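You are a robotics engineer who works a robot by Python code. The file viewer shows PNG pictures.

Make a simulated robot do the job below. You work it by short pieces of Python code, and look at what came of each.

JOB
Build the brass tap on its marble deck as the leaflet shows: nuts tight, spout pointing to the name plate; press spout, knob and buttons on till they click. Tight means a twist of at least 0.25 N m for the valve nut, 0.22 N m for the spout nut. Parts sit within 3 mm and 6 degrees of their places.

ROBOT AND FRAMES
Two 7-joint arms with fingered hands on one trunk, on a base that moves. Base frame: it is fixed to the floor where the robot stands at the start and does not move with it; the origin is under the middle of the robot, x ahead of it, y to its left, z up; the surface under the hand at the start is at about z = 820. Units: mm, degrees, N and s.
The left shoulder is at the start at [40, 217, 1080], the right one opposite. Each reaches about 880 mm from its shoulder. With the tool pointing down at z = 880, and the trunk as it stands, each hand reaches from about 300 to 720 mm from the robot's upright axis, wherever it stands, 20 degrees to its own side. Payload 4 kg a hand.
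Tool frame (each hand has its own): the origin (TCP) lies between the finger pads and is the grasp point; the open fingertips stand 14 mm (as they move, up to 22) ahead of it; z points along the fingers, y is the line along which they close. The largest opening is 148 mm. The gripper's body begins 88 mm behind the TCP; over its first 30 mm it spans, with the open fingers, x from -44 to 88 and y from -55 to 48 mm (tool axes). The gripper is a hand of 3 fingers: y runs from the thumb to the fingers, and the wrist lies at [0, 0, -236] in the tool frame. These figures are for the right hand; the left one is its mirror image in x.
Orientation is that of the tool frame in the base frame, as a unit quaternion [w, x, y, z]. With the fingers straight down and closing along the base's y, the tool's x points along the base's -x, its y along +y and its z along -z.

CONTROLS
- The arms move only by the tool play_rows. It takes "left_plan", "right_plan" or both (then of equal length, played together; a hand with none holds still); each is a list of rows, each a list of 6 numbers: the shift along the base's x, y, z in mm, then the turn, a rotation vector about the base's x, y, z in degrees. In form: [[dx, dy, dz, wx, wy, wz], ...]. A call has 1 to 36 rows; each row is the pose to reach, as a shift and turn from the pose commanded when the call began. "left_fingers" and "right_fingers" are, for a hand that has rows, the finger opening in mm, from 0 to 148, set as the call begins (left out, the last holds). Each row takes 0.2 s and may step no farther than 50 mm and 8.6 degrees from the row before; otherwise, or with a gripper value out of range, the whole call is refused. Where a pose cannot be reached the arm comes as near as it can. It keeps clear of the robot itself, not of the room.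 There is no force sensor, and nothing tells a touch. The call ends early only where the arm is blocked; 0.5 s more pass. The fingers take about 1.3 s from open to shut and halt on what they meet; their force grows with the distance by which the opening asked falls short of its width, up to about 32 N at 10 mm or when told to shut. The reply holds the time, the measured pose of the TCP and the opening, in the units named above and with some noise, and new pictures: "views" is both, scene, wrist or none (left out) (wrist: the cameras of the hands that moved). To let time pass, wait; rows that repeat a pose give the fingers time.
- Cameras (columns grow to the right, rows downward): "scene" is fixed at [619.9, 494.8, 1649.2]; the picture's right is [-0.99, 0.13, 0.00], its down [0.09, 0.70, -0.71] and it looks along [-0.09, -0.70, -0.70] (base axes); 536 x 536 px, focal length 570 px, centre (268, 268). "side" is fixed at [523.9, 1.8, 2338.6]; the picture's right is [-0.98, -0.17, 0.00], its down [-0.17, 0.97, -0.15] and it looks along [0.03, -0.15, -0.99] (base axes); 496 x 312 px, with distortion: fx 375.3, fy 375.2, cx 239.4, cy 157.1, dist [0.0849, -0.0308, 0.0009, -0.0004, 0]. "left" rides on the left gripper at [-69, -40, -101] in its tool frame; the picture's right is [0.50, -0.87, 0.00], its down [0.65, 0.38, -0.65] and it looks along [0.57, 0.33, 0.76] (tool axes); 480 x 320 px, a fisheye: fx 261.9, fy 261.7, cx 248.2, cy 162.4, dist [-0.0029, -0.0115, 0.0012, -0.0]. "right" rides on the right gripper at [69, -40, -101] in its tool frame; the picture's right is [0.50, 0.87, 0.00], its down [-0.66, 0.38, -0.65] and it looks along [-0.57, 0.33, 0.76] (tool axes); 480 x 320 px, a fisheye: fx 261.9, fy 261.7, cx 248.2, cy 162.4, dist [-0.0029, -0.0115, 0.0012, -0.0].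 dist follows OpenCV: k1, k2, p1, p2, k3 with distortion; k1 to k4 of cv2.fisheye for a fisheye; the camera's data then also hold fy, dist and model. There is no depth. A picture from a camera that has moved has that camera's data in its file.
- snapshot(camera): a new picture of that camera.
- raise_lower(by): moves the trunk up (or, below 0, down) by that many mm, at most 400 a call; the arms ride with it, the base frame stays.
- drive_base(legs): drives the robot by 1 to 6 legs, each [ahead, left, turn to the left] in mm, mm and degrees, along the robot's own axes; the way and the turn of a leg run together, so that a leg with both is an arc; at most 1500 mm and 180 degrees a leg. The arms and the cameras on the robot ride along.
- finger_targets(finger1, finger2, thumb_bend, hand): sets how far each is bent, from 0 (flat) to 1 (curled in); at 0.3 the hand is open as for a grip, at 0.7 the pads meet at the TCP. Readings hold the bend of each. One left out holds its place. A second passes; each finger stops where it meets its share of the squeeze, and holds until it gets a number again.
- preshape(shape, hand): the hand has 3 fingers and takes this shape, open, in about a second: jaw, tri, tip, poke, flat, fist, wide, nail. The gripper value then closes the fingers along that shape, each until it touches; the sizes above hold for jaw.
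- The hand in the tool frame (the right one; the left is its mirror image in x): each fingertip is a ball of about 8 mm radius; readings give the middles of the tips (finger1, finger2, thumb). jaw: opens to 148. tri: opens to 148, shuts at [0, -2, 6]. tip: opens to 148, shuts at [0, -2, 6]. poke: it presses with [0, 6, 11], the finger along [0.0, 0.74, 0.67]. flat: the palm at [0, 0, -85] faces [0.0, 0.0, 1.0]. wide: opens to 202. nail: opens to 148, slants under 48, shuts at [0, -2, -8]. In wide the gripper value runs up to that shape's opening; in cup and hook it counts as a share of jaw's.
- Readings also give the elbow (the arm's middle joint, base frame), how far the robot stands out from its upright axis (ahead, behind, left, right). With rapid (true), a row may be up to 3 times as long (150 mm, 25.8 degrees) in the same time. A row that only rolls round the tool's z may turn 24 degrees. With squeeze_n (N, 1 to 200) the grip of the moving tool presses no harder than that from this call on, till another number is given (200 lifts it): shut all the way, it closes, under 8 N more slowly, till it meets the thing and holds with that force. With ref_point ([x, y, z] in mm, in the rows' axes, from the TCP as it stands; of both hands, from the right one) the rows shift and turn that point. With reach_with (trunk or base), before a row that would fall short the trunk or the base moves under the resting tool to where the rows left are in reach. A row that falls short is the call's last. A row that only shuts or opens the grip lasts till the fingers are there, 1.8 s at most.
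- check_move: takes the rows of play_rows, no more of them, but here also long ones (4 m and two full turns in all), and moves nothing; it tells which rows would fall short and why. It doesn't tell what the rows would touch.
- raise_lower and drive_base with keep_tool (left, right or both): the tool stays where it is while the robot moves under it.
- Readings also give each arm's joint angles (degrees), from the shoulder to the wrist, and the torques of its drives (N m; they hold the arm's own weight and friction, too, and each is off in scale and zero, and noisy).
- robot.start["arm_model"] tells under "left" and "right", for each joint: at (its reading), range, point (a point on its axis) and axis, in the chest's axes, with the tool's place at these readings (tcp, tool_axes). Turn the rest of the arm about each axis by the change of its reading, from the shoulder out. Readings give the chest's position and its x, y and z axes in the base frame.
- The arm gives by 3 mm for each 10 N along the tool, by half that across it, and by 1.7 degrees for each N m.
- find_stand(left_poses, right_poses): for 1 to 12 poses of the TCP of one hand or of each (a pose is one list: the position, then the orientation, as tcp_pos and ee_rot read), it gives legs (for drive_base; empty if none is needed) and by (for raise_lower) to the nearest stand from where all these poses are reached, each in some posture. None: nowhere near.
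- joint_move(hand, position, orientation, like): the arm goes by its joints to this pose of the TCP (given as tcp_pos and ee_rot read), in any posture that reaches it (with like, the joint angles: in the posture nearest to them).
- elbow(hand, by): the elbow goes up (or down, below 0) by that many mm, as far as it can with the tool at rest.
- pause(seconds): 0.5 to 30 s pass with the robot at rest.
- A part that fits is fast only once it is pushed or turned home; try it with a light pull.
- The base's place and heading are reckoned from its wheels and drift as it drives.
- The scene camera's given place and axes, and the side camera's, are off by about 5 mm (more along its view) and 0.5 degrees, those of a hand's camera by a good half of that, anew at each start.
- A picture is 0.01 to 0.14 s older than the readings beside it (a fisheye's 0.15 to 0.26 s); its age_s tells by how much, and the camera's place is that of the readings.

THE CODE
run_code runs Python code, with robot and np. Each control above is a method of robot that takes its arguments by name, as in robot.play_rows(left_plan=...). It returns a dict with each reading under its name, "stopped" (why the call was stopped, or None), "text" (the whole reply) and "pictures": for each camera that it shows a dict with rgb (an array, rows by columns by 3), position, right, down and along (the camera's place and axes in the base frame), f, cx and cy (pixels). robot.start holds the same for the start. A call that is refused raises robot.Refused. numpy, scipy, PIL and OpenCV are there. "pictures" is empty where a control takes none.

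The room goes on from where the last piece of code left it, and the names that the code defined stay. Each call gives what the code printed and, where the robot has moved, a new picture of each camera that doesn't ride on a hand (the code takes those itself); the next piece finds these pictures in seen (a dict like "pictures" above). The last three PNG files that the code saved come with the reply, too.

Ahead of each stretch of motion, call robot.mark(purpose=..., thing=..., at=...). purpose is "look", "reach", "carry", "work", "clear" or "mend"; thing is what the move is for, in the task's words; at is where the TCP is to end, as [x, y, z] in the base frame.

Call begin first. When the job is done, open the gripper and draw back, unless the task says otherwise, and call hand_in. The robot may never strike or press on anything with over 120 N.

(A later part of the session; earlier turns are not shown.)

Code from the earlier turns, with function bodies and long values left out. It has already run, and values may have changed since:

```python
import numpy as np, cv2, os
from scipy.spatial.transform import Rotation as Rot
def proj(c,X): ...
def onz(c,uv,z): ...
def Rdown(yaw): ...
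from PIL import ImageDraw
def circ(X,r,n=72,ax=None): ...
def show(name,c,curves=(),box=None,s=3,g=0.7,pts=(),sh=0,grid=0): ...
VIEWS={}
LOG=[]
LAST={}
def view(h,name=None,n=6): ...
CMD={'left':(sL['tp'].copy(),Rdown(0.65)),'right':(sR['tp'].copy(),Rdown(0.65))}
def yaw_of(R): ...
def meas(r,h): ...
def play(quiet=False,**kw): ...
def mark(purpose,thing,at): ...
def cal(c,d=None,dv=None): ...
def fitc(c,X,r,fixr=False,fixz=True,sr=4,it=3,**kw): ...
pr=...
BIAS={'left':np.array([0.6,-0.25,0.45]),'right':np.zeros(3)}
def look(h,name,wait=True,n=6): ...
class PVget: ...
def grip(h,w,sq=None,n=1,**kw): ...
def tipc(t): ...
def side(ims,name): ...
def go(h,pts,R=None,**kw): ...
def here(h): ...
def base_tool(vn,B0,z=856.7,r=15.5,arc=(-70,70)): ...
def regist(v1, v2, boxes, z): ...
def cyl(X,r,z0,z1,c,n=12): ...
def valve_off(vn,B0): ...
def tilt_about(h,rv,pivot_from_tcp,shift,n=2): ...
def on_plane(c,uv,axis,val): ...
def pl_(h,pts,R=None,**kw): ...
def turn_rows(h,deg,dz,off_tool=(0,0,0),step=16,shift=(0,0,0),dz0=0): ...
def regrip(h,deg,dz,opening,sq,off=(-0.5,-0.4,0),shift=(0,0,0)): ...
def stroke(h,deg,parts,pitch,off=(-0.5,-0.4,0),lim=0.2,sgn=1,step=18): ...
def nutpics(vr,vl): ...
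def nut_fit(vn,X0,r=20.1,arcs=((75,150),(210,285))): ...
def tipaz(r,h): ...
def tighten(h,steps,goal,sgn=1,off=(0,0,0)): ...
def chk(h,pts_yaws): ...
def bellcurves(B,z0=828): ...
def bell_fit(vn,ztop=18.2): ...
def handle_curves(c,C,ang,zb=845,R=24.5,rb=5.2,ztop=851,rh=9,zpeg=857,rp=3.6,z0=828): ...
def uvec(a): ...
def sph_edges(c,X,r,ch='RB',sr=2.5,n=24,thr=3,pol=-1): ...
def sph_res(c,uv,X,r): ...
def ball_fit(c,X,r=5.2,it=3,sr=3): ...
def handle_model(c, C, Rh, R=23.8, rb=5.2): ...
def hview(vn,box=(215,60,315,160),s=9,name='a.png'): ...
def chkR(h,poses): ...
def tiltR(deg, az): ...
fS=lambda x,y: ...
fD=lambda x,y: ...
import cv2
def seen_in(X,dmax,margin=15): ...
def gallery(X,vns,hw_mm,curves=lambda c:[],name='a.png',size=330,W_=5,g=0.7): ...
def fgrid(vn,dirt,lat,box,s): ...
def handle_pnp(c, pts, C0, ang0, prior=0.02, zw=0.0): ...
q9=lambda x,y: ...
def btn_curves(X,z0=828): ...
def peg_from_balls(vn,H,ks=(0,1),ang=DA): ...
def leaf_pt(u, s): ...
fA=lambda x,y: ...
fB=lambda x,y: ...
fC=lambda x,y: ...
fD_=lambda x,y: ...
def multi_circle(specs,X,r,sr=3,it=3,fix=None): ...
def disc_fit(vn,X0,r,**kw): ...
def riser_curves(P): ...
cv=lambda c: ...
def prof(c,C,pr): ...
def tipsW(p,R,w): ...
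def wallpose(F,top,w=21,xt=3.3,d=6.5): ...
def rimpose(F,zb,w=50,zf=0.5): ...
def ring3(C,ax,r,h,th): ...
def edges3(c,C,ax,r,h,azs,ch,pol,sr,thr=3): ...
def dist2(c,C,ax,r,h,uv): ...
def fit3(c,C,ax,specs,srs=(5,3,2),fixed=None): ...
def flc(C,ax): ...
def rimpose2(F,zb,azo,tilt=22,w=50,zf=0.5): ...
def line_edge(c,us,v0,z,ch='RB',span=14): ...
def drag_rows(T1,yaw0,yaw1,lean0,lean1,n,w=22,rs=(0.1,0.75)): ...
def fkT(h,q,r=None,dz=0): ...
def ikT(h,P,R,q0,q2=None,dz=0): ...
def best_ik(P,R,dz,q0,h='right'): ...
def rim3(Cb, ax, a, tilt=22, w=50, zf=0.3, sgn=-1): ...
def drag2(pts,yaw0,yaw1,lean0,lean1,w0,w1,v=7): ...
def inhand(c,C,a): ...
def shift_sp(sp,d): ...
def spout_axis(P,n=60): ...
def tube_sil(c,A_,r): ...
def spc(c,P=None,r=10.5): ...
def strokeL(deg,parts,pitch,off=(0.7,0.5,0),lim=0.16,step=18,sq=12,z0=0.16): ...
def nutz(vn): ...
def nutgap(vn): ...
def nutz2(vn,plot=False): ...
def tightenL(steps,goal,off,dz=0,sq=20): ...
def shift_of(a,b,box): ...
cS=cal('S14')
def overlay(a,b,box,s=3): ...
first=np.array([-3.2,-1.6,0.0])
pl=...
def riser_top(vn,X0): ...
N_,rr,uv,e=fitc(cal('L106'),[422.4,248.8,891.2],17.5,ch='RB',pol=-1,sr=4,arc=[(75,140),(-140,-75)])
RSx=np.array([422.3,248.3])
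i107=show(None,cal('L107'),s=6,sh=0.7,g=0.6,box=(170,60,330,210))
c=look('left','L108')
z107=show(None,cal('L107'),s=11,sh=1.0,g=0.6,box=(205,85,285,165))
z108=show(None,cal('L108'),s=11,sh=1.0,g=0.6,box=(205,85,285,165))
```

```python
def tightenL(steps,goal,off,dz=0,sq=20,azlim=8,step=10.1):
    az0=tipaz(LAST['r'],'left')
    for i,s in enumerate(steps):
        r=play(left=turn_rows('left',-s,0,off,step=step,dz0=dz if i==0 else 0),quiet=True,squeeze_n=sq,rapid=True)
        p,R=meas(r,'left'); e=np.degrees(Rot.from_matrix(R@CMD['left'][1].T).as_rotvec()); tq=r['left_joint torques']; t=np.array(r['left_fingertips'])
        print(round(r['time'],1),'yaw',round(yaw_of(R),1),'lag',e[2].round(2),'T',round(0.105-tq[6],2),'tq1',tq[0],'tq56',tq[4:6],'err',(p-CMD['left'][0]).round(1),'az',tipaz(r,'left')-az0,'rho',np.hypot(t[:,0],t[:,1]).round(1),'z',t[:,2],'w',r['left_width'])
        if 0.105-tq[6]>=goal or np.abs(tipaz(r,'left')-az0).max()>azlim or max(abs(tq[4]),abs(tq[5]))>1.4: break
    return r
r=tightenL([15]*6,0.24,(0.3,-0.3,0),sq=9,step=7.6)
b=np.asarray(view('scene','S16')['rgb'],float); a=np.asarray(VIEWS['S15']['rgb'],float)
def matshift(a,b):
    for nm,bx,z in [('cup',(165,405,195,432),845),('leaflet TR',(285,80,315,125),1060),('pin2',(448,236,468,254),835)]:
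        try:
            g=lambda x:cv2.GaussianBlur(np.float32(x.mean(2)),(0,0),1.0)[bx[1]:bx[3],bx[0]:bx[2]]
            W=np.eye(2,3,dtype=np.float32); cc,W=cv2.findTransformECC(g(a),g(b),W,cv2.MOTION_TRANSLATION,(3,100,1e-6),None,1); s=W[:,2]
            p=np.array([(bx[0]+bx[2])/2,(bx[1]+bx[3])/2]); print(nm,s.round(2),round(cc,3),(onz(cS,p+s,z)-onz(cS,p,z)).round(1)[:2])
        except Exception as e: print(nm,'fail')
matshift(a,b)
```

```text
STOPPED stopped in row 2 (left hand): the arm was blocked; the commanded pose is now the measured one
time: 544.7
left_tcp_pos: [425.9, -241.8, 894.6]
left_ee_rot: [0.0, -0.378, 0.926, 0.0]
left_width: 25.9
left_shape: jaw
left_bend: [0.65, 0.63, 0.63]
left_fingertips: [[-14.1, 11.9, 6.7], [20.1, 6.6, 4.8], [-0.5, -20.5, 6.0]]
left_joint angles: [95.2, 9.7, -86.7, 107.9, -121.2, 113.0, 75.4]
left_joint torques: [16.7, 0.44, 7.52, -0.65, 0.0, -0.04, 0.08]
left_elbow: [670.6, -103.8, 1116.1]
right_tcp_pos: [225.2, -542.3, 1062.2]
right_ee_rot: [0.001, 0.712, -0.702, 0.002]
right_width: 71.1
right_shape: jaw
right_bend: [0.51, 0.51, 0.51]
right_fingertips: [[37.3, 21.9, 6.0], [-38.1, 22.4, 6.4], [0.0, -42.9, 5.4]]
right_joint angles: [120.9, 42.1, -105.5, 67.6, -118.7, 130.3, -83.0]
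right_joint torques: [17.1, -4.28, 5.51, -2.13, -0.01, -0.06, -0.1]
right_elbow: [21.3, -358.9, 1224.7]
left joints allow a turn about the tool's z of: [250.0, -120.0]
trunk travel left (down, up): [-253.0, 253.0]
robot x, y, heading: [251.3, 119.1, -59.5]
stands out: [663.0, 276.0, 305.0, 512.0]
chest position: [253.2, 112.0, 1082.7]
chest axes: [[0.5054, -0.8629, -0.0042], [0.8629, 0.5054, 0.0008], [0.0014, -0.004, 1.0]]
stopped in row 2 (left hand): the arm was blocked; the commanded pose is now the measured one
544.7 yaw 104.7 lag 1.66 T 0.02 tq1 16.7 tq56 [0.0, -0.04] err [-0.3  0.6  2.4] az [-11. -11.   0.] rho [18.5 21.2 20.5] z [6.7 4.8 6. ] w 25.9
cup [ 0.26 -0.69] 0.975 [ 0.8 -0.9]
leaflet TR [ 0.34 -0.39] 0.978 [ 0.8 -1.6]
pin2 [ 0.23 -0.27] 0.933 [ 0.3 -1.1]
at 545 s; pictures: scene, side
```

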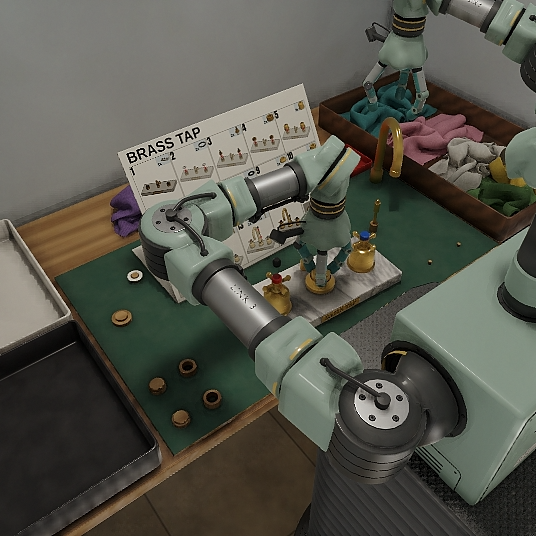

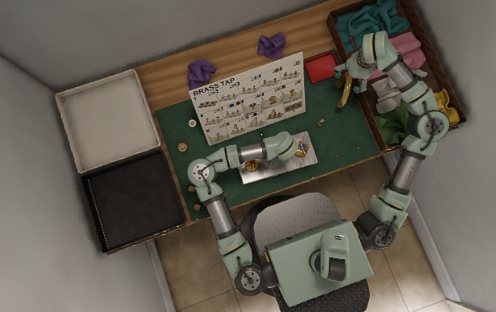

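```python
import inspect
from PIL import Image
for r in LOG[-14:]:
    if 'left_joint torques' in r:
        p,R=meas(r,'left'); print(round(r['time'],1),p.round(1),round(yaw_of(R),1),r['left_width'],r['left_joint torques'],tipaz(r,'left'),r['stopped'])
print(LOG[-1]['text'])
cl=view('left','L109'); cs=view('scene','S17'); 
Image.fromarray(np.uint8(np.clip(cl['rgb'],0,255))).resize((1200,800),Image.LANCZOS).save('a.png')
Image.fromarray(np.uint8(np.clip(cs['rgb'],0,255))).resize((1072,1072),Image.LANCZOS).save('b.png')
```

```text
521.1 [422.  251.7 893.9] -110.0 26.4 [16.52, 0.84, 7.26, -3.13, -1.06, -0.76, 0.14] [148.   9. -90.] None
524.7 [426.1 250.5 891.4] 60.0 43.5 [17.33, 0.44, 8.05, -1.36, -0.09, 0.14, 0.19] [151.  28. -90.] None
525.9 [426.2 250.8 894. ] 60.0 27.6 [14.57, -1.54, 7.18, -0.5, 0.02, -0.49, 0.17] [150.  29. -92.] None
527.8 [426.  250.9 893.6] 50.2 26.5 [16.23, -0.08, 7.63, -0.72, -0.12, -0.15, 0.1] [141.  24. -88.] None
528.8 [426.4 250.9 893.4] 40.2 26.8 [15.93, -0.55, 7.42, -0.18, 0.66, 0.26, 0.06] [136.  19. -88.] None
529.9 [425.9 248.8 893.3] 30.2 25.9 [14.06, -0.67, 6.02, -0.17, 0.52, -0.2, -0.04] [136.  16. -88.] None
531.2 [425.5 248.6 893.8] 20.3 25.4 [13.79, -0.51, 5.84, -0.29, 0.2, 0.0, 0.06] [136.  16. -88.] None
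533.7 [421.3 249.  891.1] 150.1 43.0 [17.05, 0.63, 8.13, -0.04, 0.0, 0.03, 0.19] [148.  28. -90.] None
535.4 [420.3 248.3 893.8] 150.1 30.1 [15.1, 0.15, 5.8, -0.8, -0.49, -0.97, 0.02] [149.  30. -91.] None
537.2 [420.7 248.2 894.2] 142.1 27.3 [15.27, -0.17, 5.48, -0.74, -0.2, -0.34, 0.07] [147.  28. -89.] None
538.5 [421.1 248.9 894.3] 134.3 27.0 [14.29, -0.37, 5.31, -0.96, -0.43, -0.38, 0.08] [149.  28. -89.] None
540.0 [421.3 249.5 894.3] 126.4 26.7 [13.88, -0.71, 4.45, -0.79, -0.34, -0.67, -0.04] [146.  27. -89.] None
541.2 [421.5 249.3 894.2] 118.6 26.7 [13.44, -0.06, 4.51, -0.79, -0.74, -0.91, 0.0] [146.  28. -88.] None
544.7 [421.3 249.8 894.6] 104.7 25.9 [16.7, 0.44, 7.52, -0.65, 0.0, -0.04, 0.08] [140.  18. -91.] stopped in row 2 (left hand): the arm was blocked; the commanded pose is now the measured one
time: 544.7
left_tcp_pos: [425.9, -241.8, 894.6]
left_ee_rot: [0.0, -0.378, 0.926, 0.0]
left_width: 25.9
left_shape: jaw
left_bend: [0.65, 0.63, 0.63]
left_fingertips: [[-14.1, 11.9, 6.7], [20.1, 6.6, 4.8], [-0.5, -20.5, 6.0]]
left_joint angles: [95.2, 9.7, -86.7, 107.9, -121.2, 113.0, 75.4]
left_joint torques: [16.7, 0.44, 7.52, -0.65, 0.0, -0.04, 0.08]
left_elbow: [670.6, -103.8, 1116.1]
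right_tcp_pos: [225.2, -542.3, 1062.2]
right_ee_rot: [0.001, 0.712, -0.702, 0.002]
right_width: 71.1
right_shape: jaw
right_bend: [0.51, 0.51, 0.51]
right_fingertips: [[37.3, 21.9, 6.0], [-38.1, 22.4, 6.4], [0.0, -42.9, 5.4]]
right_joint angles: [120.9, 42.1, -105.5, 67.6, -118.7, 130.3, -83.0]
right_joint torques: [17.1, -4.28, 5.51, -2.13, -0.01, -0.06, -0.1]
right_elbow: [21.3, -358.9, 1224.7]
left joints allow a turn about the tool's z of: [250.0, -120.0]
trunk travel left (down, up): [-253.0, 253.0]
robot x, y, heading: [251.3, 119.1, -59.5]
stands out: [663.0, 276.0, 305.0, 512.0]
chest position: [253.2, 112.0, 1082.7]
chest axes: [[0.5054, -0.8629, -0.0042], [0.8629, 0.5054, 0.0008], [0.0014, -0.004, 1.0]]
stopped in row 2 (left hand): the arm was blocked; the commanded pose is now the measured one
at 545 s; pictures: a.png, b.png
```

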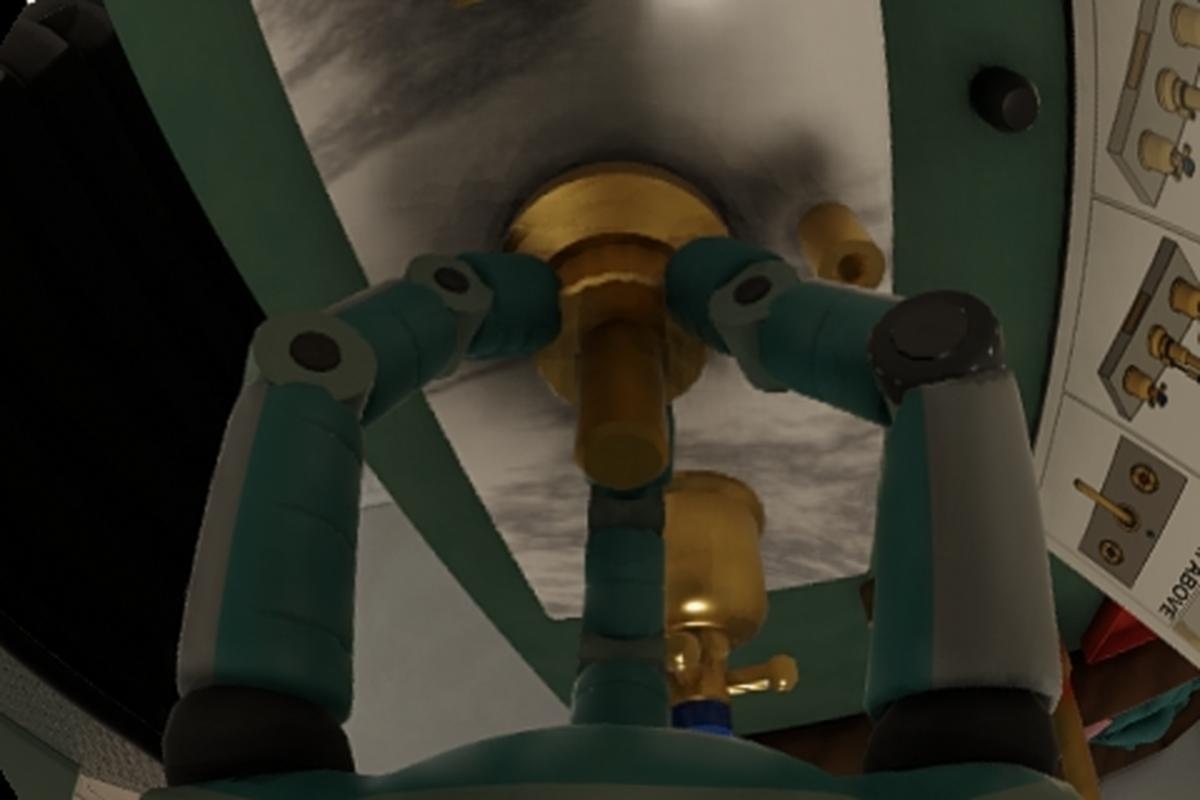

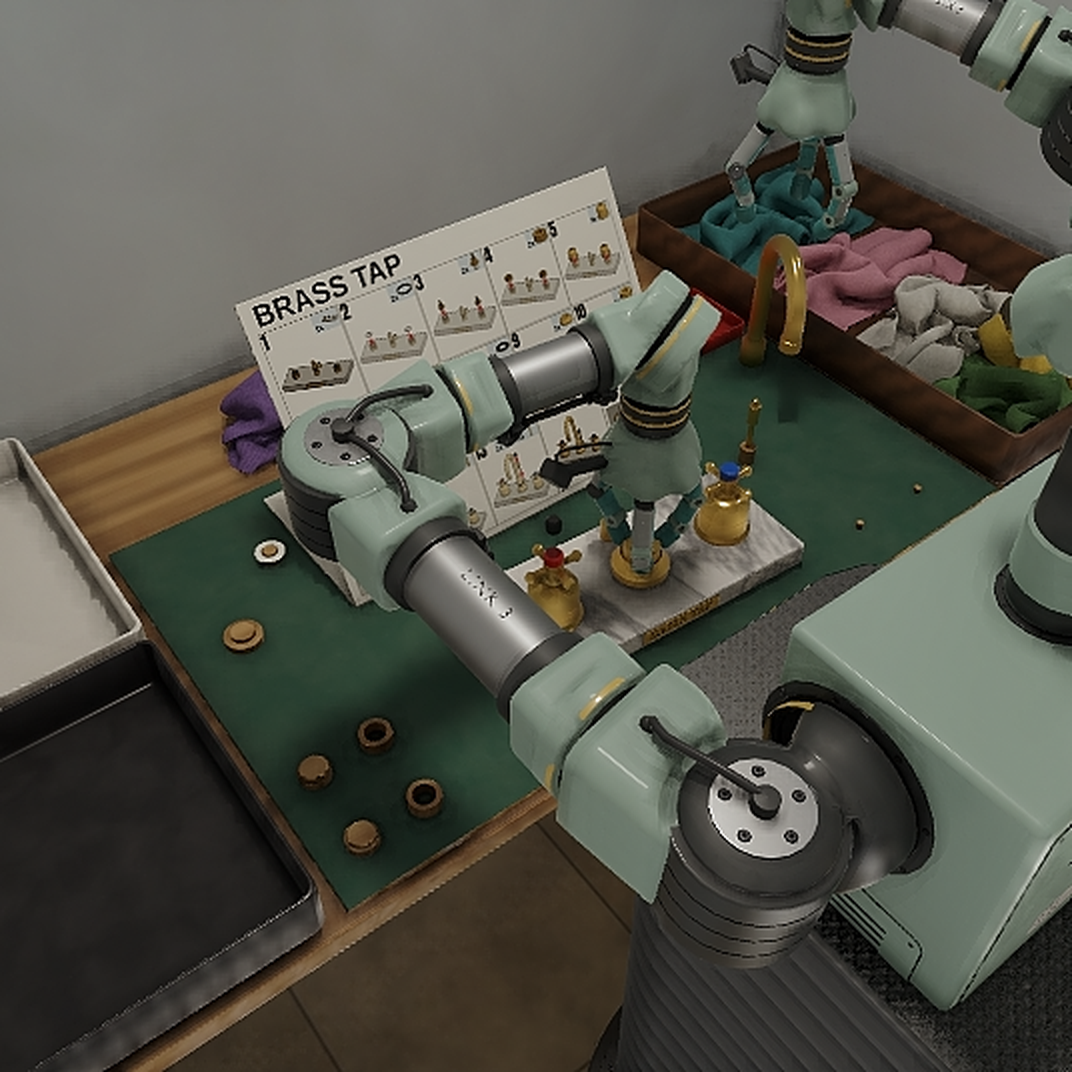

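```python
for i,r in enumerate(LOG):
    for h in ['left','right']:
        if h+'_joint torques' in r:
            tq=r[h+'_joint torques']
            if (h=='left' and tq[6]<-0.03) or (h=='right' and abs(tq[6])>0.28):
                p,R=meas(r,h); t=np.array(r[h+'_fingertips'])
                print(i,h,round(r['time'],1),p.round(1),round(yaw_of(R),1),r[h+'_width'],tq,tipaz(r,h),np.hypot(t[:,0],t[:,1]).round(1))
print([k for k in VIEWS.keys()][-60:])
```

```text
64 right 152.1 [413.9 350.9 887.4] -11.1 36.7 [18.35, 1.57, 6.88, -1.07, -0.75, -0.02, 0.41] [ 26. 148. -90.] [21.7 27.4 24.7]
71 right 162.7 [430.  353.7 886.9] 26.2 36.6 [18.01, -1.53, 7.82, -0.69, 0.09, -0.12, 0.31] [ 23. 144. -90.] [24.9 25.2 24.6]
72 right 163.3 [430.1 353.8 887. ] 23.8 36.8 [19.24, -0.75, 7.41, -1.07, 0.01, -0.12, 0.41] [ 26. 147. -90.] [25.7 23.9 24.6]
103 right 230.6 [420.5 148.9 886.3] 7.4 34.7 [15.57, -0.96, 6.58, -1.04, -0.16, -0.16, 0.36] [ 26. 150. -90.] [24.2 25.6 23.7]
104 right 231.4 [420.5 149.1 886.3] 1.6 34.7 [15.71, -0.84, 6.55, -1.38, -0.22, -0.2, 0.45] [ 28. 147. -90.] [24.9 24.6 23.7]
245 left 529.9 [425.9 248.8 893.3] 30.2 25.9 [14.06, -0.67, 6.02, -0.17, 0.52, -0.2, -0.04] [136.  16. -88.] [17.6 21.9 18.2]
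251 left 540.0 [421.3 249.5 894.3] 126.4 26.7 [13.88, -0.71, 4.45, -0.79, -0.34, -0.67, -0.04] [146.  27. -89.] [19.  21.4 20.2]
['L90', 'R47', 'L91', 'S13', 'R48', 'L92', 'R49', 'R50', 'R51', 'S14', 'D2', 'R52', 'R53', 'R54', 'R55', 'R56', 'R57', 'R58', 'R59', 'R60', 'R61', 'R62', 'R63', 'R64', 'R65', 'R66', 'R67', 'R68', 'R69', 'R70', 'R71', 'R72', 'R73', 'R74', 'R75', 'R76', 'R77', 'L93', 'L94', 'L95', 'R78', 'L96', 'L97', 'L98', 'L99', 'L100', 'L101', 'L102', 'L103', 'L104', 'L105', 'S15', 'R79', 'D3', 'L106', 'L107', 'L108', 'S16', 'L109', 'S17']
at 545 s; pictures: none, as the robot has not moved
```

```python
X=np.array([424,249,888.])
gallery(X,['L98','L100','L101','L103','L104','L105','L106','L107','L108','L109'],32,name='a.png',size=380,W_=5)
for vn in ['L93','L94','L95','L96','L97','L98','L99','L100','L101','L102','L103','L104','L105','L106','L107','L108','L109']:
    c=VIEWS[vn]; print(vn,c['tp'].round(1),round(yaw_of(c['tR']),1),c.get('w'))
ims=[Image.fromarray(np.uint8(np.clip(255*(VIEWS[v]['rgb']/255.)**0.7,0,255))).resize((720,480),Image.LANCZOS) for v in ['L93','L94','L95','L96']]
im=Image.new('RGB',(1440,960))
for i,t in enumerate(ims): im.paste(t,(720*(i%2),480*(i//2)))
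im.save('b.png')
```

```text
L93 [459.  449.7 844.5] -179.9 28.1
L94 [427.1 251.6 947.8] -165.1 28.2
L95 [426.9 251.3 948.3] -165.1 28.6
L96 [425.3 251.  929.6] -165.1 28.6
L97 [425.1 250.1 902. ] -165.0 28.0
L98 [424.8 250.7 901.3] -165.0 28.2
L99 [425.  250.1 899.1] -115.2 28.1
L100 [425.1 250.5 896.2] -124.8 31.6
L101 [425.2 250.5 896.6] -125.0 30.4
L102 [425.3 250.7 894. ] -124.7 31.5
L103 [423.6 251.  894.5] -110.0 26.0
L104 [425.5 249.9 893.6] 60.1 27.2
L105 [425.1 249.6 894.6] 20.2 25.1
L106 [422.1 248.3 891. ] 150.0 43.0
L107 [422.7 247.5 894.5] 150.0 27.9
L108 [422.4 248.3 894.6] 118.2 26.8
L109 [421.3 248.5 895. ] 104.6 None
at 545 s; pictures: a.png, b.png
```

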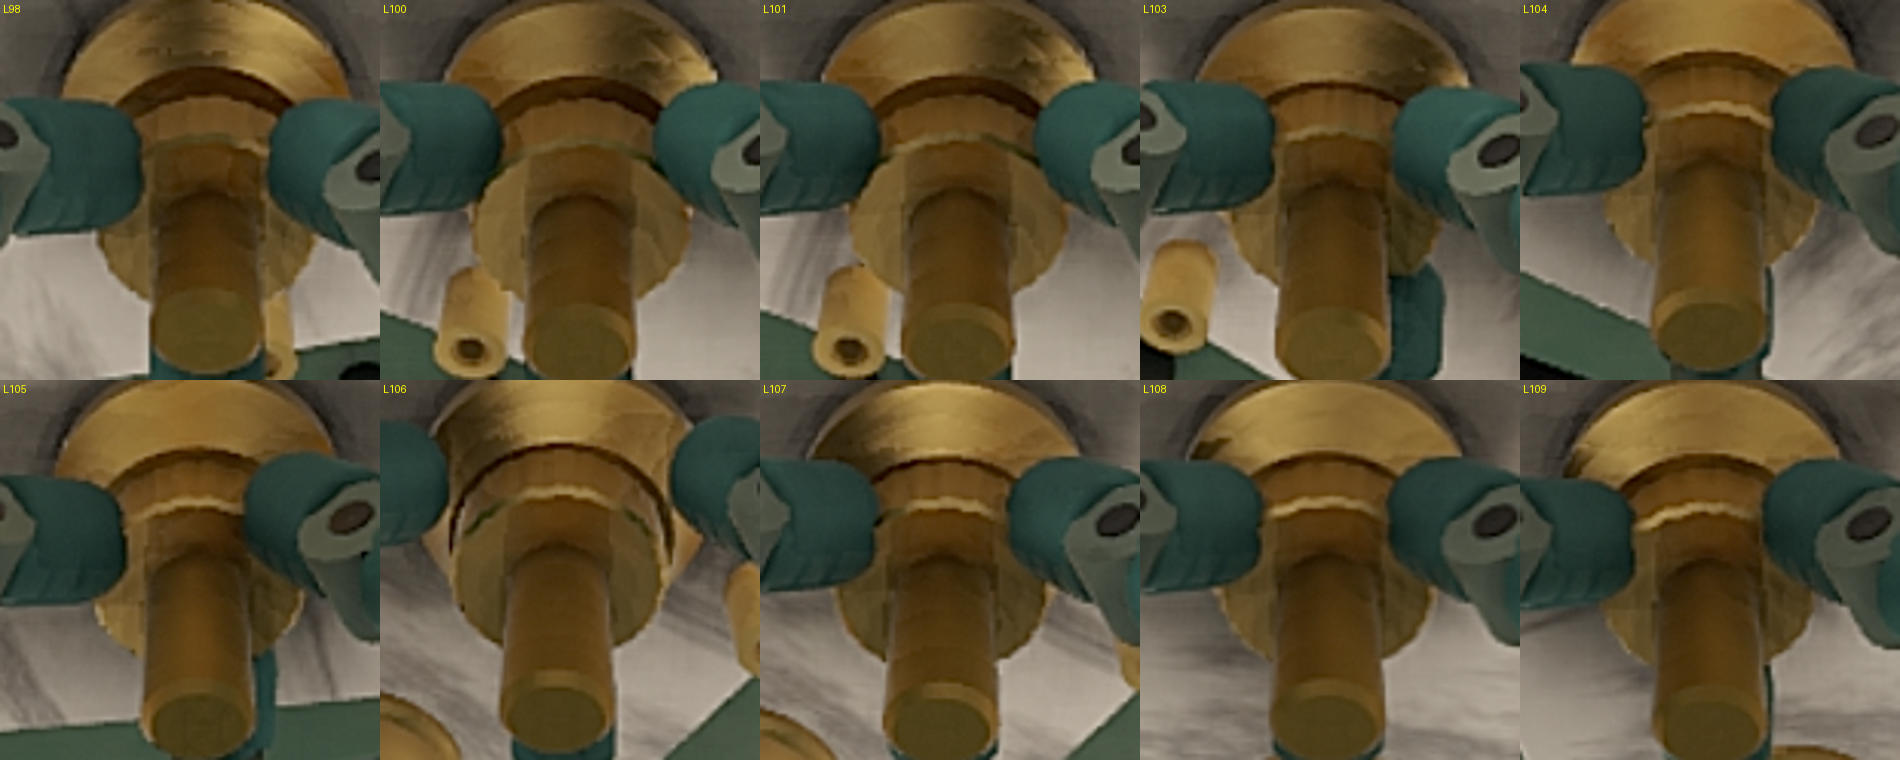

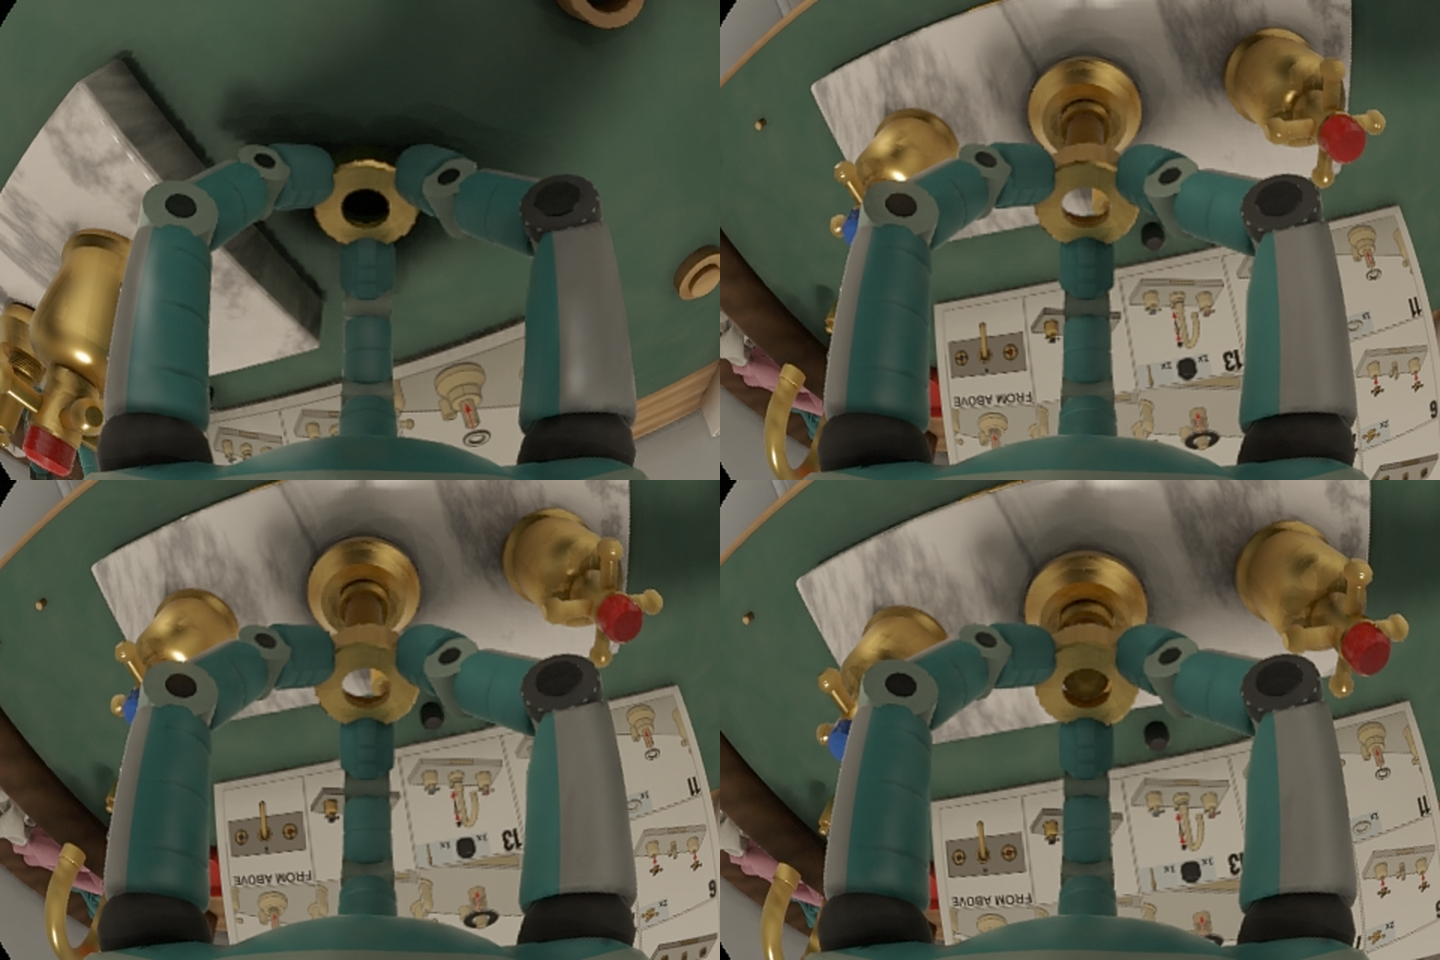

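```python
for i,r in enumerate(LOG):
    if r['stopped']: print(i,r['time'],r['stopped'])
from scipy.ndimage import map_coordinates
def unwrap(vn,C,r,zs,azs):
    c=cal(vn); A,Z=np.meshgrid(np.radians(azs),zs); P=np.stack([C[0]+r*np.cos(A),C[1]+r*np.sin(A),Z],-1).reshape(-1,3)
    uv=proj(c,P); im=np.stack([map_coordinates(c['rgb'][...,k].astype(float),[uv[:,1],uv[:,0]],order=3) for k in range(3)],-1)
    return im.reshape(len(zs),len(azs),3)
def topview(vn,C,z,hw=22,s=0.1):
    c=cal(vn); g=np.arange(-hw,hw,s); U,V=np.meshgrid(-g,-g); P=np.stack([C[0]+V,C[1]+U,np.full_like(U,z)],-1).reshape(-1,3)
    uv=proj(c,P); im=np.stack([map_coordinates(c['rgb'][...,k].astype(float),[uv[:,1],uv[:,0]],order=3) for k in range(3)],-1)
    return im.reshape(len(g),len(g),3)
ims=[]
for vn in ['L104','L105','L106','L107','L108','L109']:
    T,n,e=riser_top(vn,(423.5,248.5)); print(vn,T.round(2),n,e)
    t=topview(vn,T,891.6); ims.append(np.uint8(np.clip(255*(np.clip(t,0,255)/200.)**0.7,0,255)))
Image.fromarray(np.vstack([np.hstack(ims[:3]),np.hstack(ims[3:])])).save('a.png')
```

```text
253 544.7 stopped in row 2 (left hand): the arm was blocked; the commanded pose is now the measured one
L104 [424.48 249.37 922.2 ] 19 0.21
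L105 [421.74 248.44 922.2 ] 18 0.24
L106 [422.27 248.38 922.2 ] 19 0.27
L107 [424.51 245.86 922.2 ] 19 0.26
L108 [423.42 246.4  922.2 ] 21 0.25
L109 [422.76 245.39 922.2 ] 20 0.25
at 545 s; pictures: a.png
```

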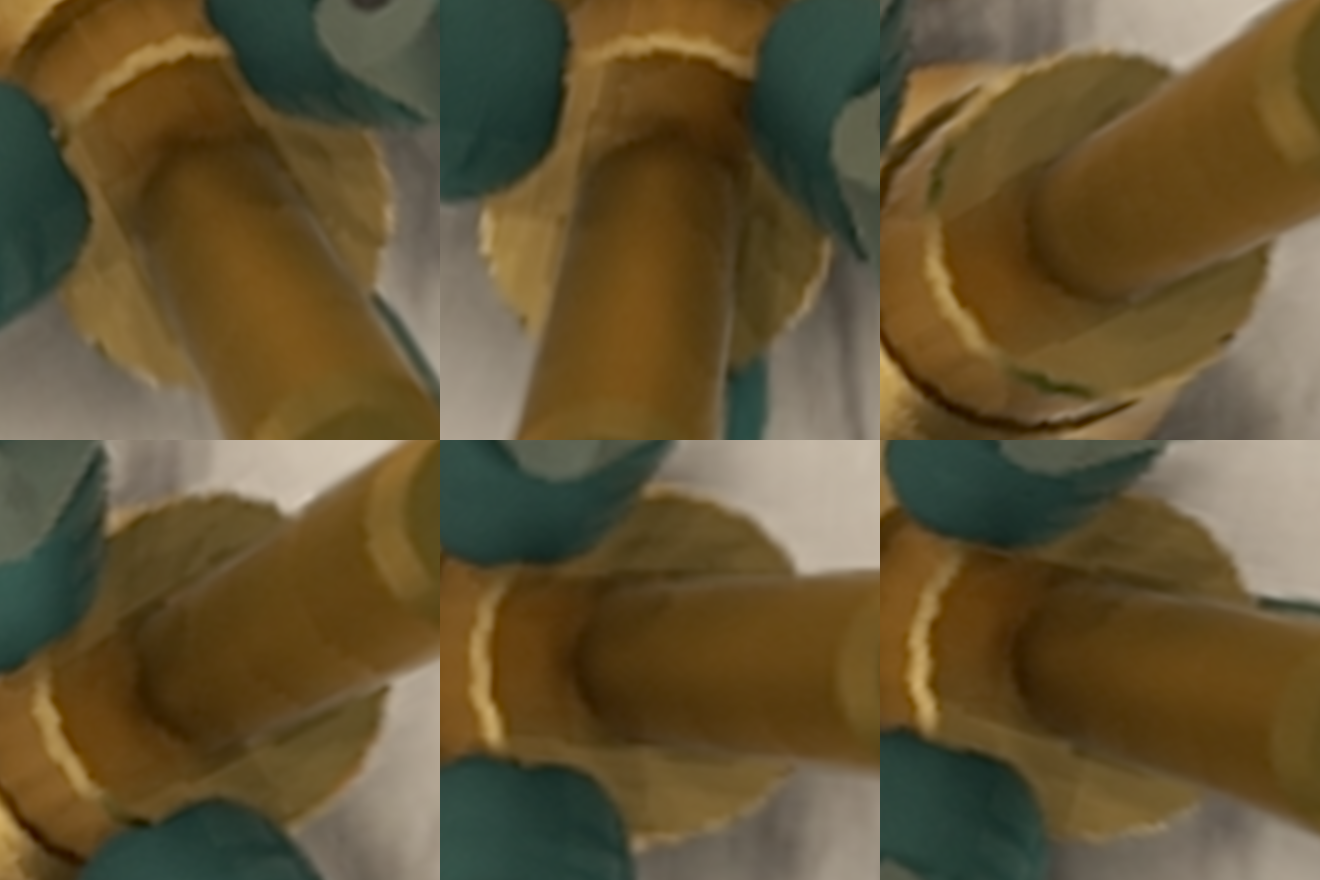

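```python
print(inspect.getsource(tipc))
p,R=meas(LAST['r'],'left'); CMD['left']=(p.copy(),Rdown(yaw_of(R))); BIAS['left']=np.zeros(3)
print(tipc(LAST['r'],'left'))
c=cal('L109'); pr=VIEWS['L109']
print('riser in hand', pr['tR'].T@(np.array([422.76,245.39,922.2])-pr['tp']))
```

```text
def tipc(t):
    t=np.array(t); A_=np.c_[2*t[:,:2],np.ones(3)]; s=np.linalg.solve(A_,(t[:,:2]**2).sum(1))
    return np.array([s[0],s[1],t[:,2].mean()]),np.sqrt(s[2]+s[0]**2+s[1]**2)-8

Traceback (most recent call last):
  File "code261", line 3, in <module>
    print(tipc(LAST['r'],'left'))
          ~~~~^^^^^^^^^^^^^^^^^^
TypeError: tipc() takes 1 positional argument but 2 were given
at 545 s; pictures: none, as the robot has not moved
```

```python
print(tipc(LAST['r']['left_fingertips']))
for r in LOG[-7:]: print(tipc(r['left_fingertips']))
for vn in ['L106','L107','L108','L109']:
    pr=VIEWS[vn]; T,n,e=riser_top(vn,(423.5,248.5)); print(vn,'riser in hand', (pr['tR'].T@(T-pr['tp'])).round(2),pr['tp'].round(1))
```

```text
(array([ 1.471, -0.618,  5.833]), np.float64(11.978946121433765))
(array([ 0.086, -0.268,  5.7  ]), np.float64(20.633245506723362))
(array([0.436, 0.283, 5.3  ]), np.float64(14.29198655350472))
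(array([ 0.918, -0.32 ,  5.   ]), np.float64(11.890086124452825))
(array([ 0.634, -0.151,  4.767]), np.float64(12.052190716918748))
(array([ 1.389, -0.057,  5.133]), np.float64(12.172389752415352))
(array([1.511, 0.083, 5.967]), np.float64(12.203855699410376))
(array([ 1.471, -0.618,  5.833]), np.float64(11.978946121433765))
L106 riser in hand [ -0.01   0.01 -31.23] [422.1 248.3 891. ]
L107 riser in hand [  2.26   0.6  -27.75] [422.7 247.5 894.5]
L108 riser in hand [  2.1   -0.03 -27.62] [422.4 248.3 894.6]
L109 riser in hand [  3.45  -0.7  -27.17] [421.3 248.5 895. ]
at 545 s; pictures: none, as the robot has not moved
```

```python
mark('work','spout nut',here('left'))
off=np.array([2.2,-0.6,0])
for i in range(3):
    r=play(left=turn_rows('left',-8,0,off,step=8.1),quiet=True,squeeze_n=18,left_fingers=0)
    p,R=meas(r,'left'); e=np.degrees(Rot.from_matrix(R@CMD['left'][1].T).as_rotvec()); tq=r['left_joint torques']; t=np.array(r['left_fingertips'])
    print(round(r['time'],1),'yaw',round(yaw_of(R),1),'lag',e.round(2),'T',round(0.105-tq[6],2),'tq',tq,'err',(p-CMD['left'][0]).round(1),'az',tipaz(r,'left'),'rho',np.hypot(t[:,0],t[:,1]).round(1),'z',t[:,2],'w',r['left_width'])
    if r['stopped'] or 0.105-tq[6]>=0.27 or max(abs(tq[4]),abs(tq[5]))>1.8 or np.abs(tipaz(r,'left')-np.array([150,30,-90])).max()>20: break
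c=look('left','L110',wait=False); show('a.png',c,s=2.5)
```

```text
545.3 yaw 97.0 lag [0.07 0.34 0.31] T 0.18 tq [18.21, 0.9, 8.56, -1.24, -0.52, -0.42, -0.08] err [ 1.  -0.4  0. ] az [135.  19. -92.] rho [16.2 21.9 19.5] z [6.9 5.  5.1] w 24.8
546.1 yaw 88.7 lag [0.36 0.02 0.08] T 0.11 tq [17.97, 2.14, 7.43, -0.82, -0.53, 0.06, -0.01] err [ 1.1 -0.4  0.1] az [132.  13. -92.] rho [19.5 20.4 19.5] z [6.1 5.  5.1] w 24.4
546.9 yaw 80.8 lag [0.18 0.18 0.1 ] T -0.04 tq [17.78, 2.13, 7.09, -1.43, -0.84, -0.2, 0.14] err [ 0.2 -0.6  0.6] az [142.  24. -92.] rho [17.7 20.4 19.5] z [5.2 6.1 5.1] w 24.5
L110 tcp [422.77 249.23 895.14] err [ 0.59 -0.84  0.54] rerr [0.14 0.15 0.09] read-cam [-0.65 -0.4   0.09] w 24.5
at 547 s; pictures: scene, side, a.png
```

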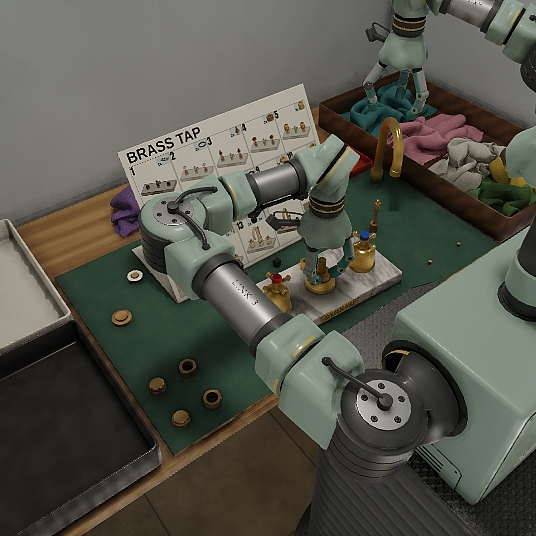

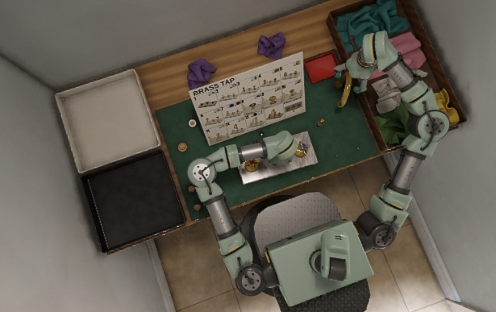

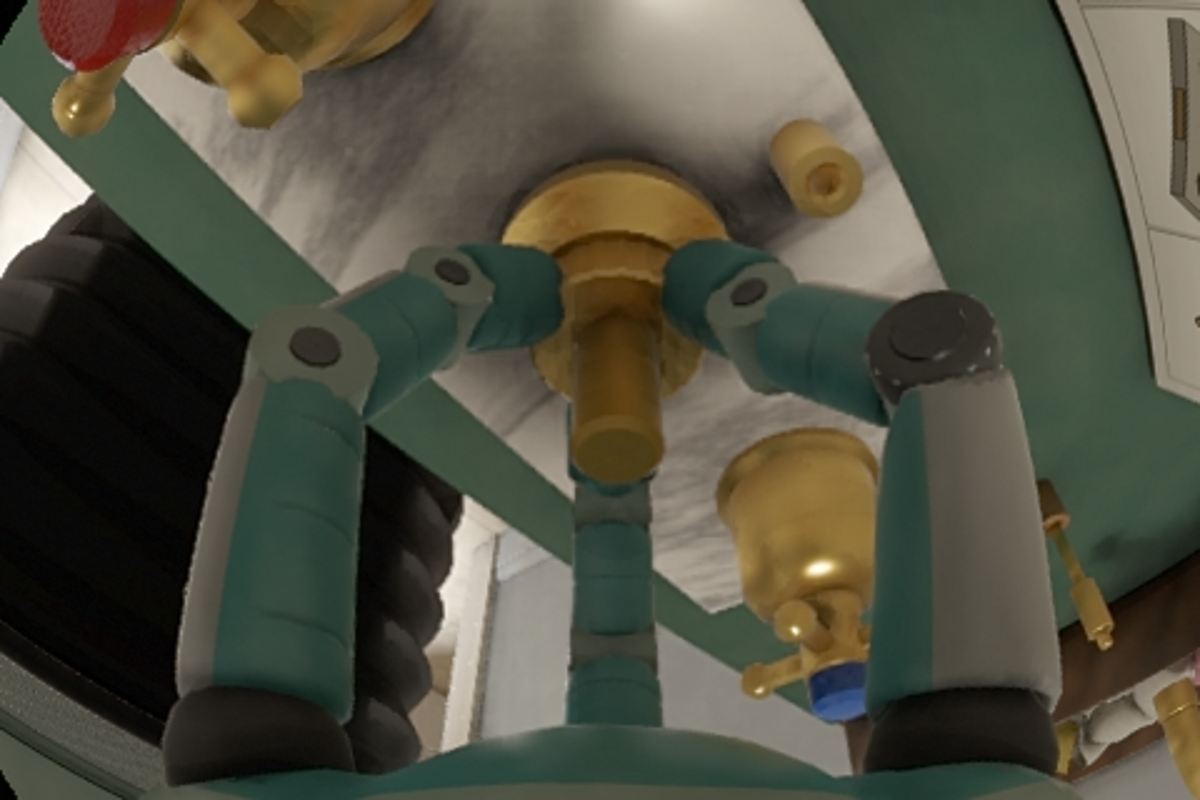

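```python
print('right tq7 noise',np.std([r['right_joint torques'][6] for r in LOG[-14:]]).round(3),[r['right_joint torques'][6] for r in LOG[-14:]])
t=np.array(LAST['r']['left_fingertips']); print(tipc(t))
pr=VIEWS['L110']; T,n,e=riser_top('L110',(423.5,248.5)); o=pr['tR'].T@(T-pr['tp']); print('riser in hand',o.round(2),T)
off=np.array([0.5*(o[0]+tipc(t)[0][0])-0.3,0.5*(o[1]+tipc(t)[0][1]),0]); print(off)
mark('work','spout nut',here('left'))
r=play(left=turn_rows('left',-46,0,off,step=16),quiet=True,squeeze_n=26,left_fingers=0,rapid=True)
def prt(r):
    p,R=meas(r,'left'); e=np.degrees(Rot.from_matrix(R@CMD['left'][1].T).as_rotvec()); tq=r['left_joint torques']; t=np.array(r['left_fingertips'])
    print(round(r['time'],1),'yaw',round(yaw_of(R),1),'lag',e.round(2),'T',round(0.105-tq[6],2),'tq',tq,'err',(p-CMD['left'][0]).round(1),'az',tipaz(r,'left'),'rho',np.hypot(t[:,0],t[:,1]).round(1),'z',t[:,2],'w',r['left_width'])
prt(r)
c=look('left','L111',wait=False,n=2); show('a.png',c,s=2.5)
```

```text
right tq7 noise 0.032 [-0.07, -0.08, -0.06, -0.08, -0.06, -0.09, -0.1, -0.01, -0.09, -0.01, -0.1, -0.1, -0.03, -0.11]
(array([ 1.56 , -0.432,  5.467]), np.float64(11.190417516109541))
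riser in hand [  1.86  -0.28 -27.06] [422.816 247.288 922.2  ]
[ 1.41  -0.357  0.   ]
548.1 yaw 34.4 lag [-0.08  0.08 -0.29] T 0.14 tq [17.32, 1.66, 8.46, 0.25, 0.49, 0.59, -0.03] err [ 1.4 -0.5 -1.4] az [ 95.  -7. -92.] rho [20.7 23.2 19.5] z [3.8 3.6 5.1] w 23.2
L111 tcp [424.47 248.65 894.29] err [ 1.22 -1.07 -0.31] rerr [-0.1   0.11 -0.28] read-cam [ 0.28  0.14 -1.81] w 23.2
at 548 s; pictures: scene, side, a.png
```

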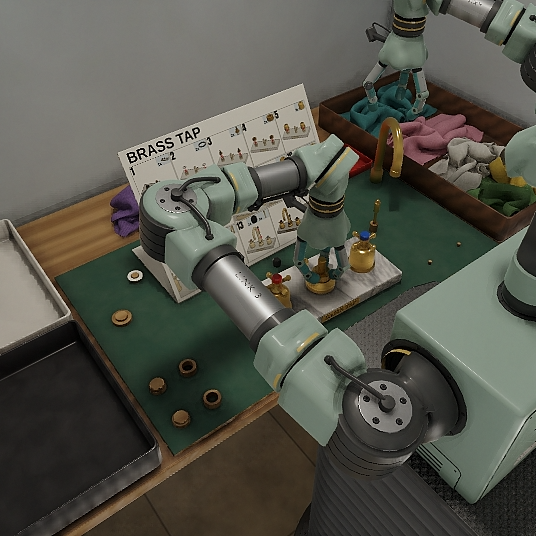

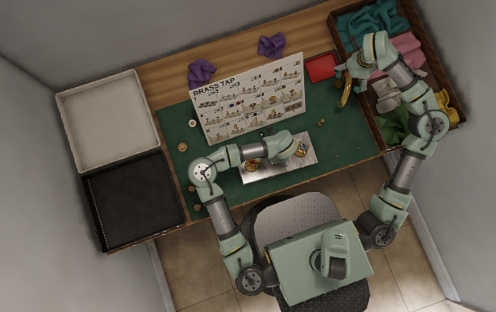

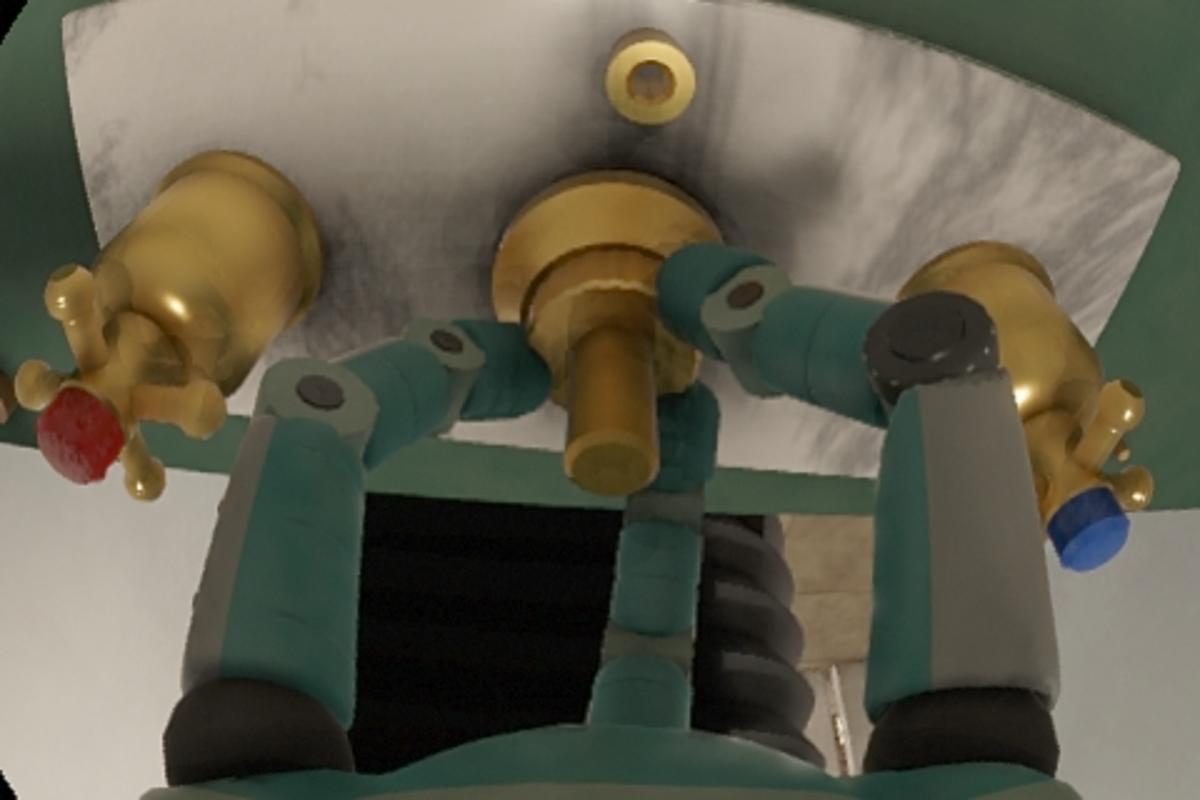

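```python
ims=[]; 
for vn in ['L103','L104','L105','L106','L107','L108','L109','L110','L111']:
    T,n,e=riser_top(vn,(423.5,248.0)); c=cal(vn)
    az=np.degrees(np.arctan2(*(c['position']-T)[[1,0]]))
    azs=np.round(az/30)*30+np.arange(-60,60,0.1); 
    # oblique cut along the side wall and over the top
    rs=np.arange(12,27,0.1); A,Rr=np.meshgrid(np.radians(azs),rs)
    P=np.stack([T[0]+Rr*np.cos(A),T[1]+Rr*np.sin(A),np.full_like(A,891.6)],-1).reshape(-1,3); uv=proj(c,P)
    im=map_coordinates(c['rgb'].astype(float).mean(2),[uv[:,1],uv[:,0]],order=3).reshape(A.shape)
    hp=im-cv2.GaussianBlur(im,(0,0),sigmaX=70,sigmaY=0.5)
    o=np.hstack([np.clip(im*2,0,255)[:,200:1000],np.clip(128+hp*12,0,255)[:,200:1000]])
    I=Image.fromarray(np.uint8(o)).convert('RGB'); d=ImageDraw.Draw(I); d.text((3,3),f'{vn} az0={azs[200]:.0f} T={T[:2].round(1)}',fill='yellow')
    for k in range(0,800,50): 
        if round(azs[200+k])%15==0: d.line([800+k,0,800+k,12],fill='red'); d.line([k,135,k,150],fill='red')
    ims.append(np.array(I))
Image.fromarray(np.vstack(ims)).save('a.png')
```

```text
at 548 s; pictures: a.png
```

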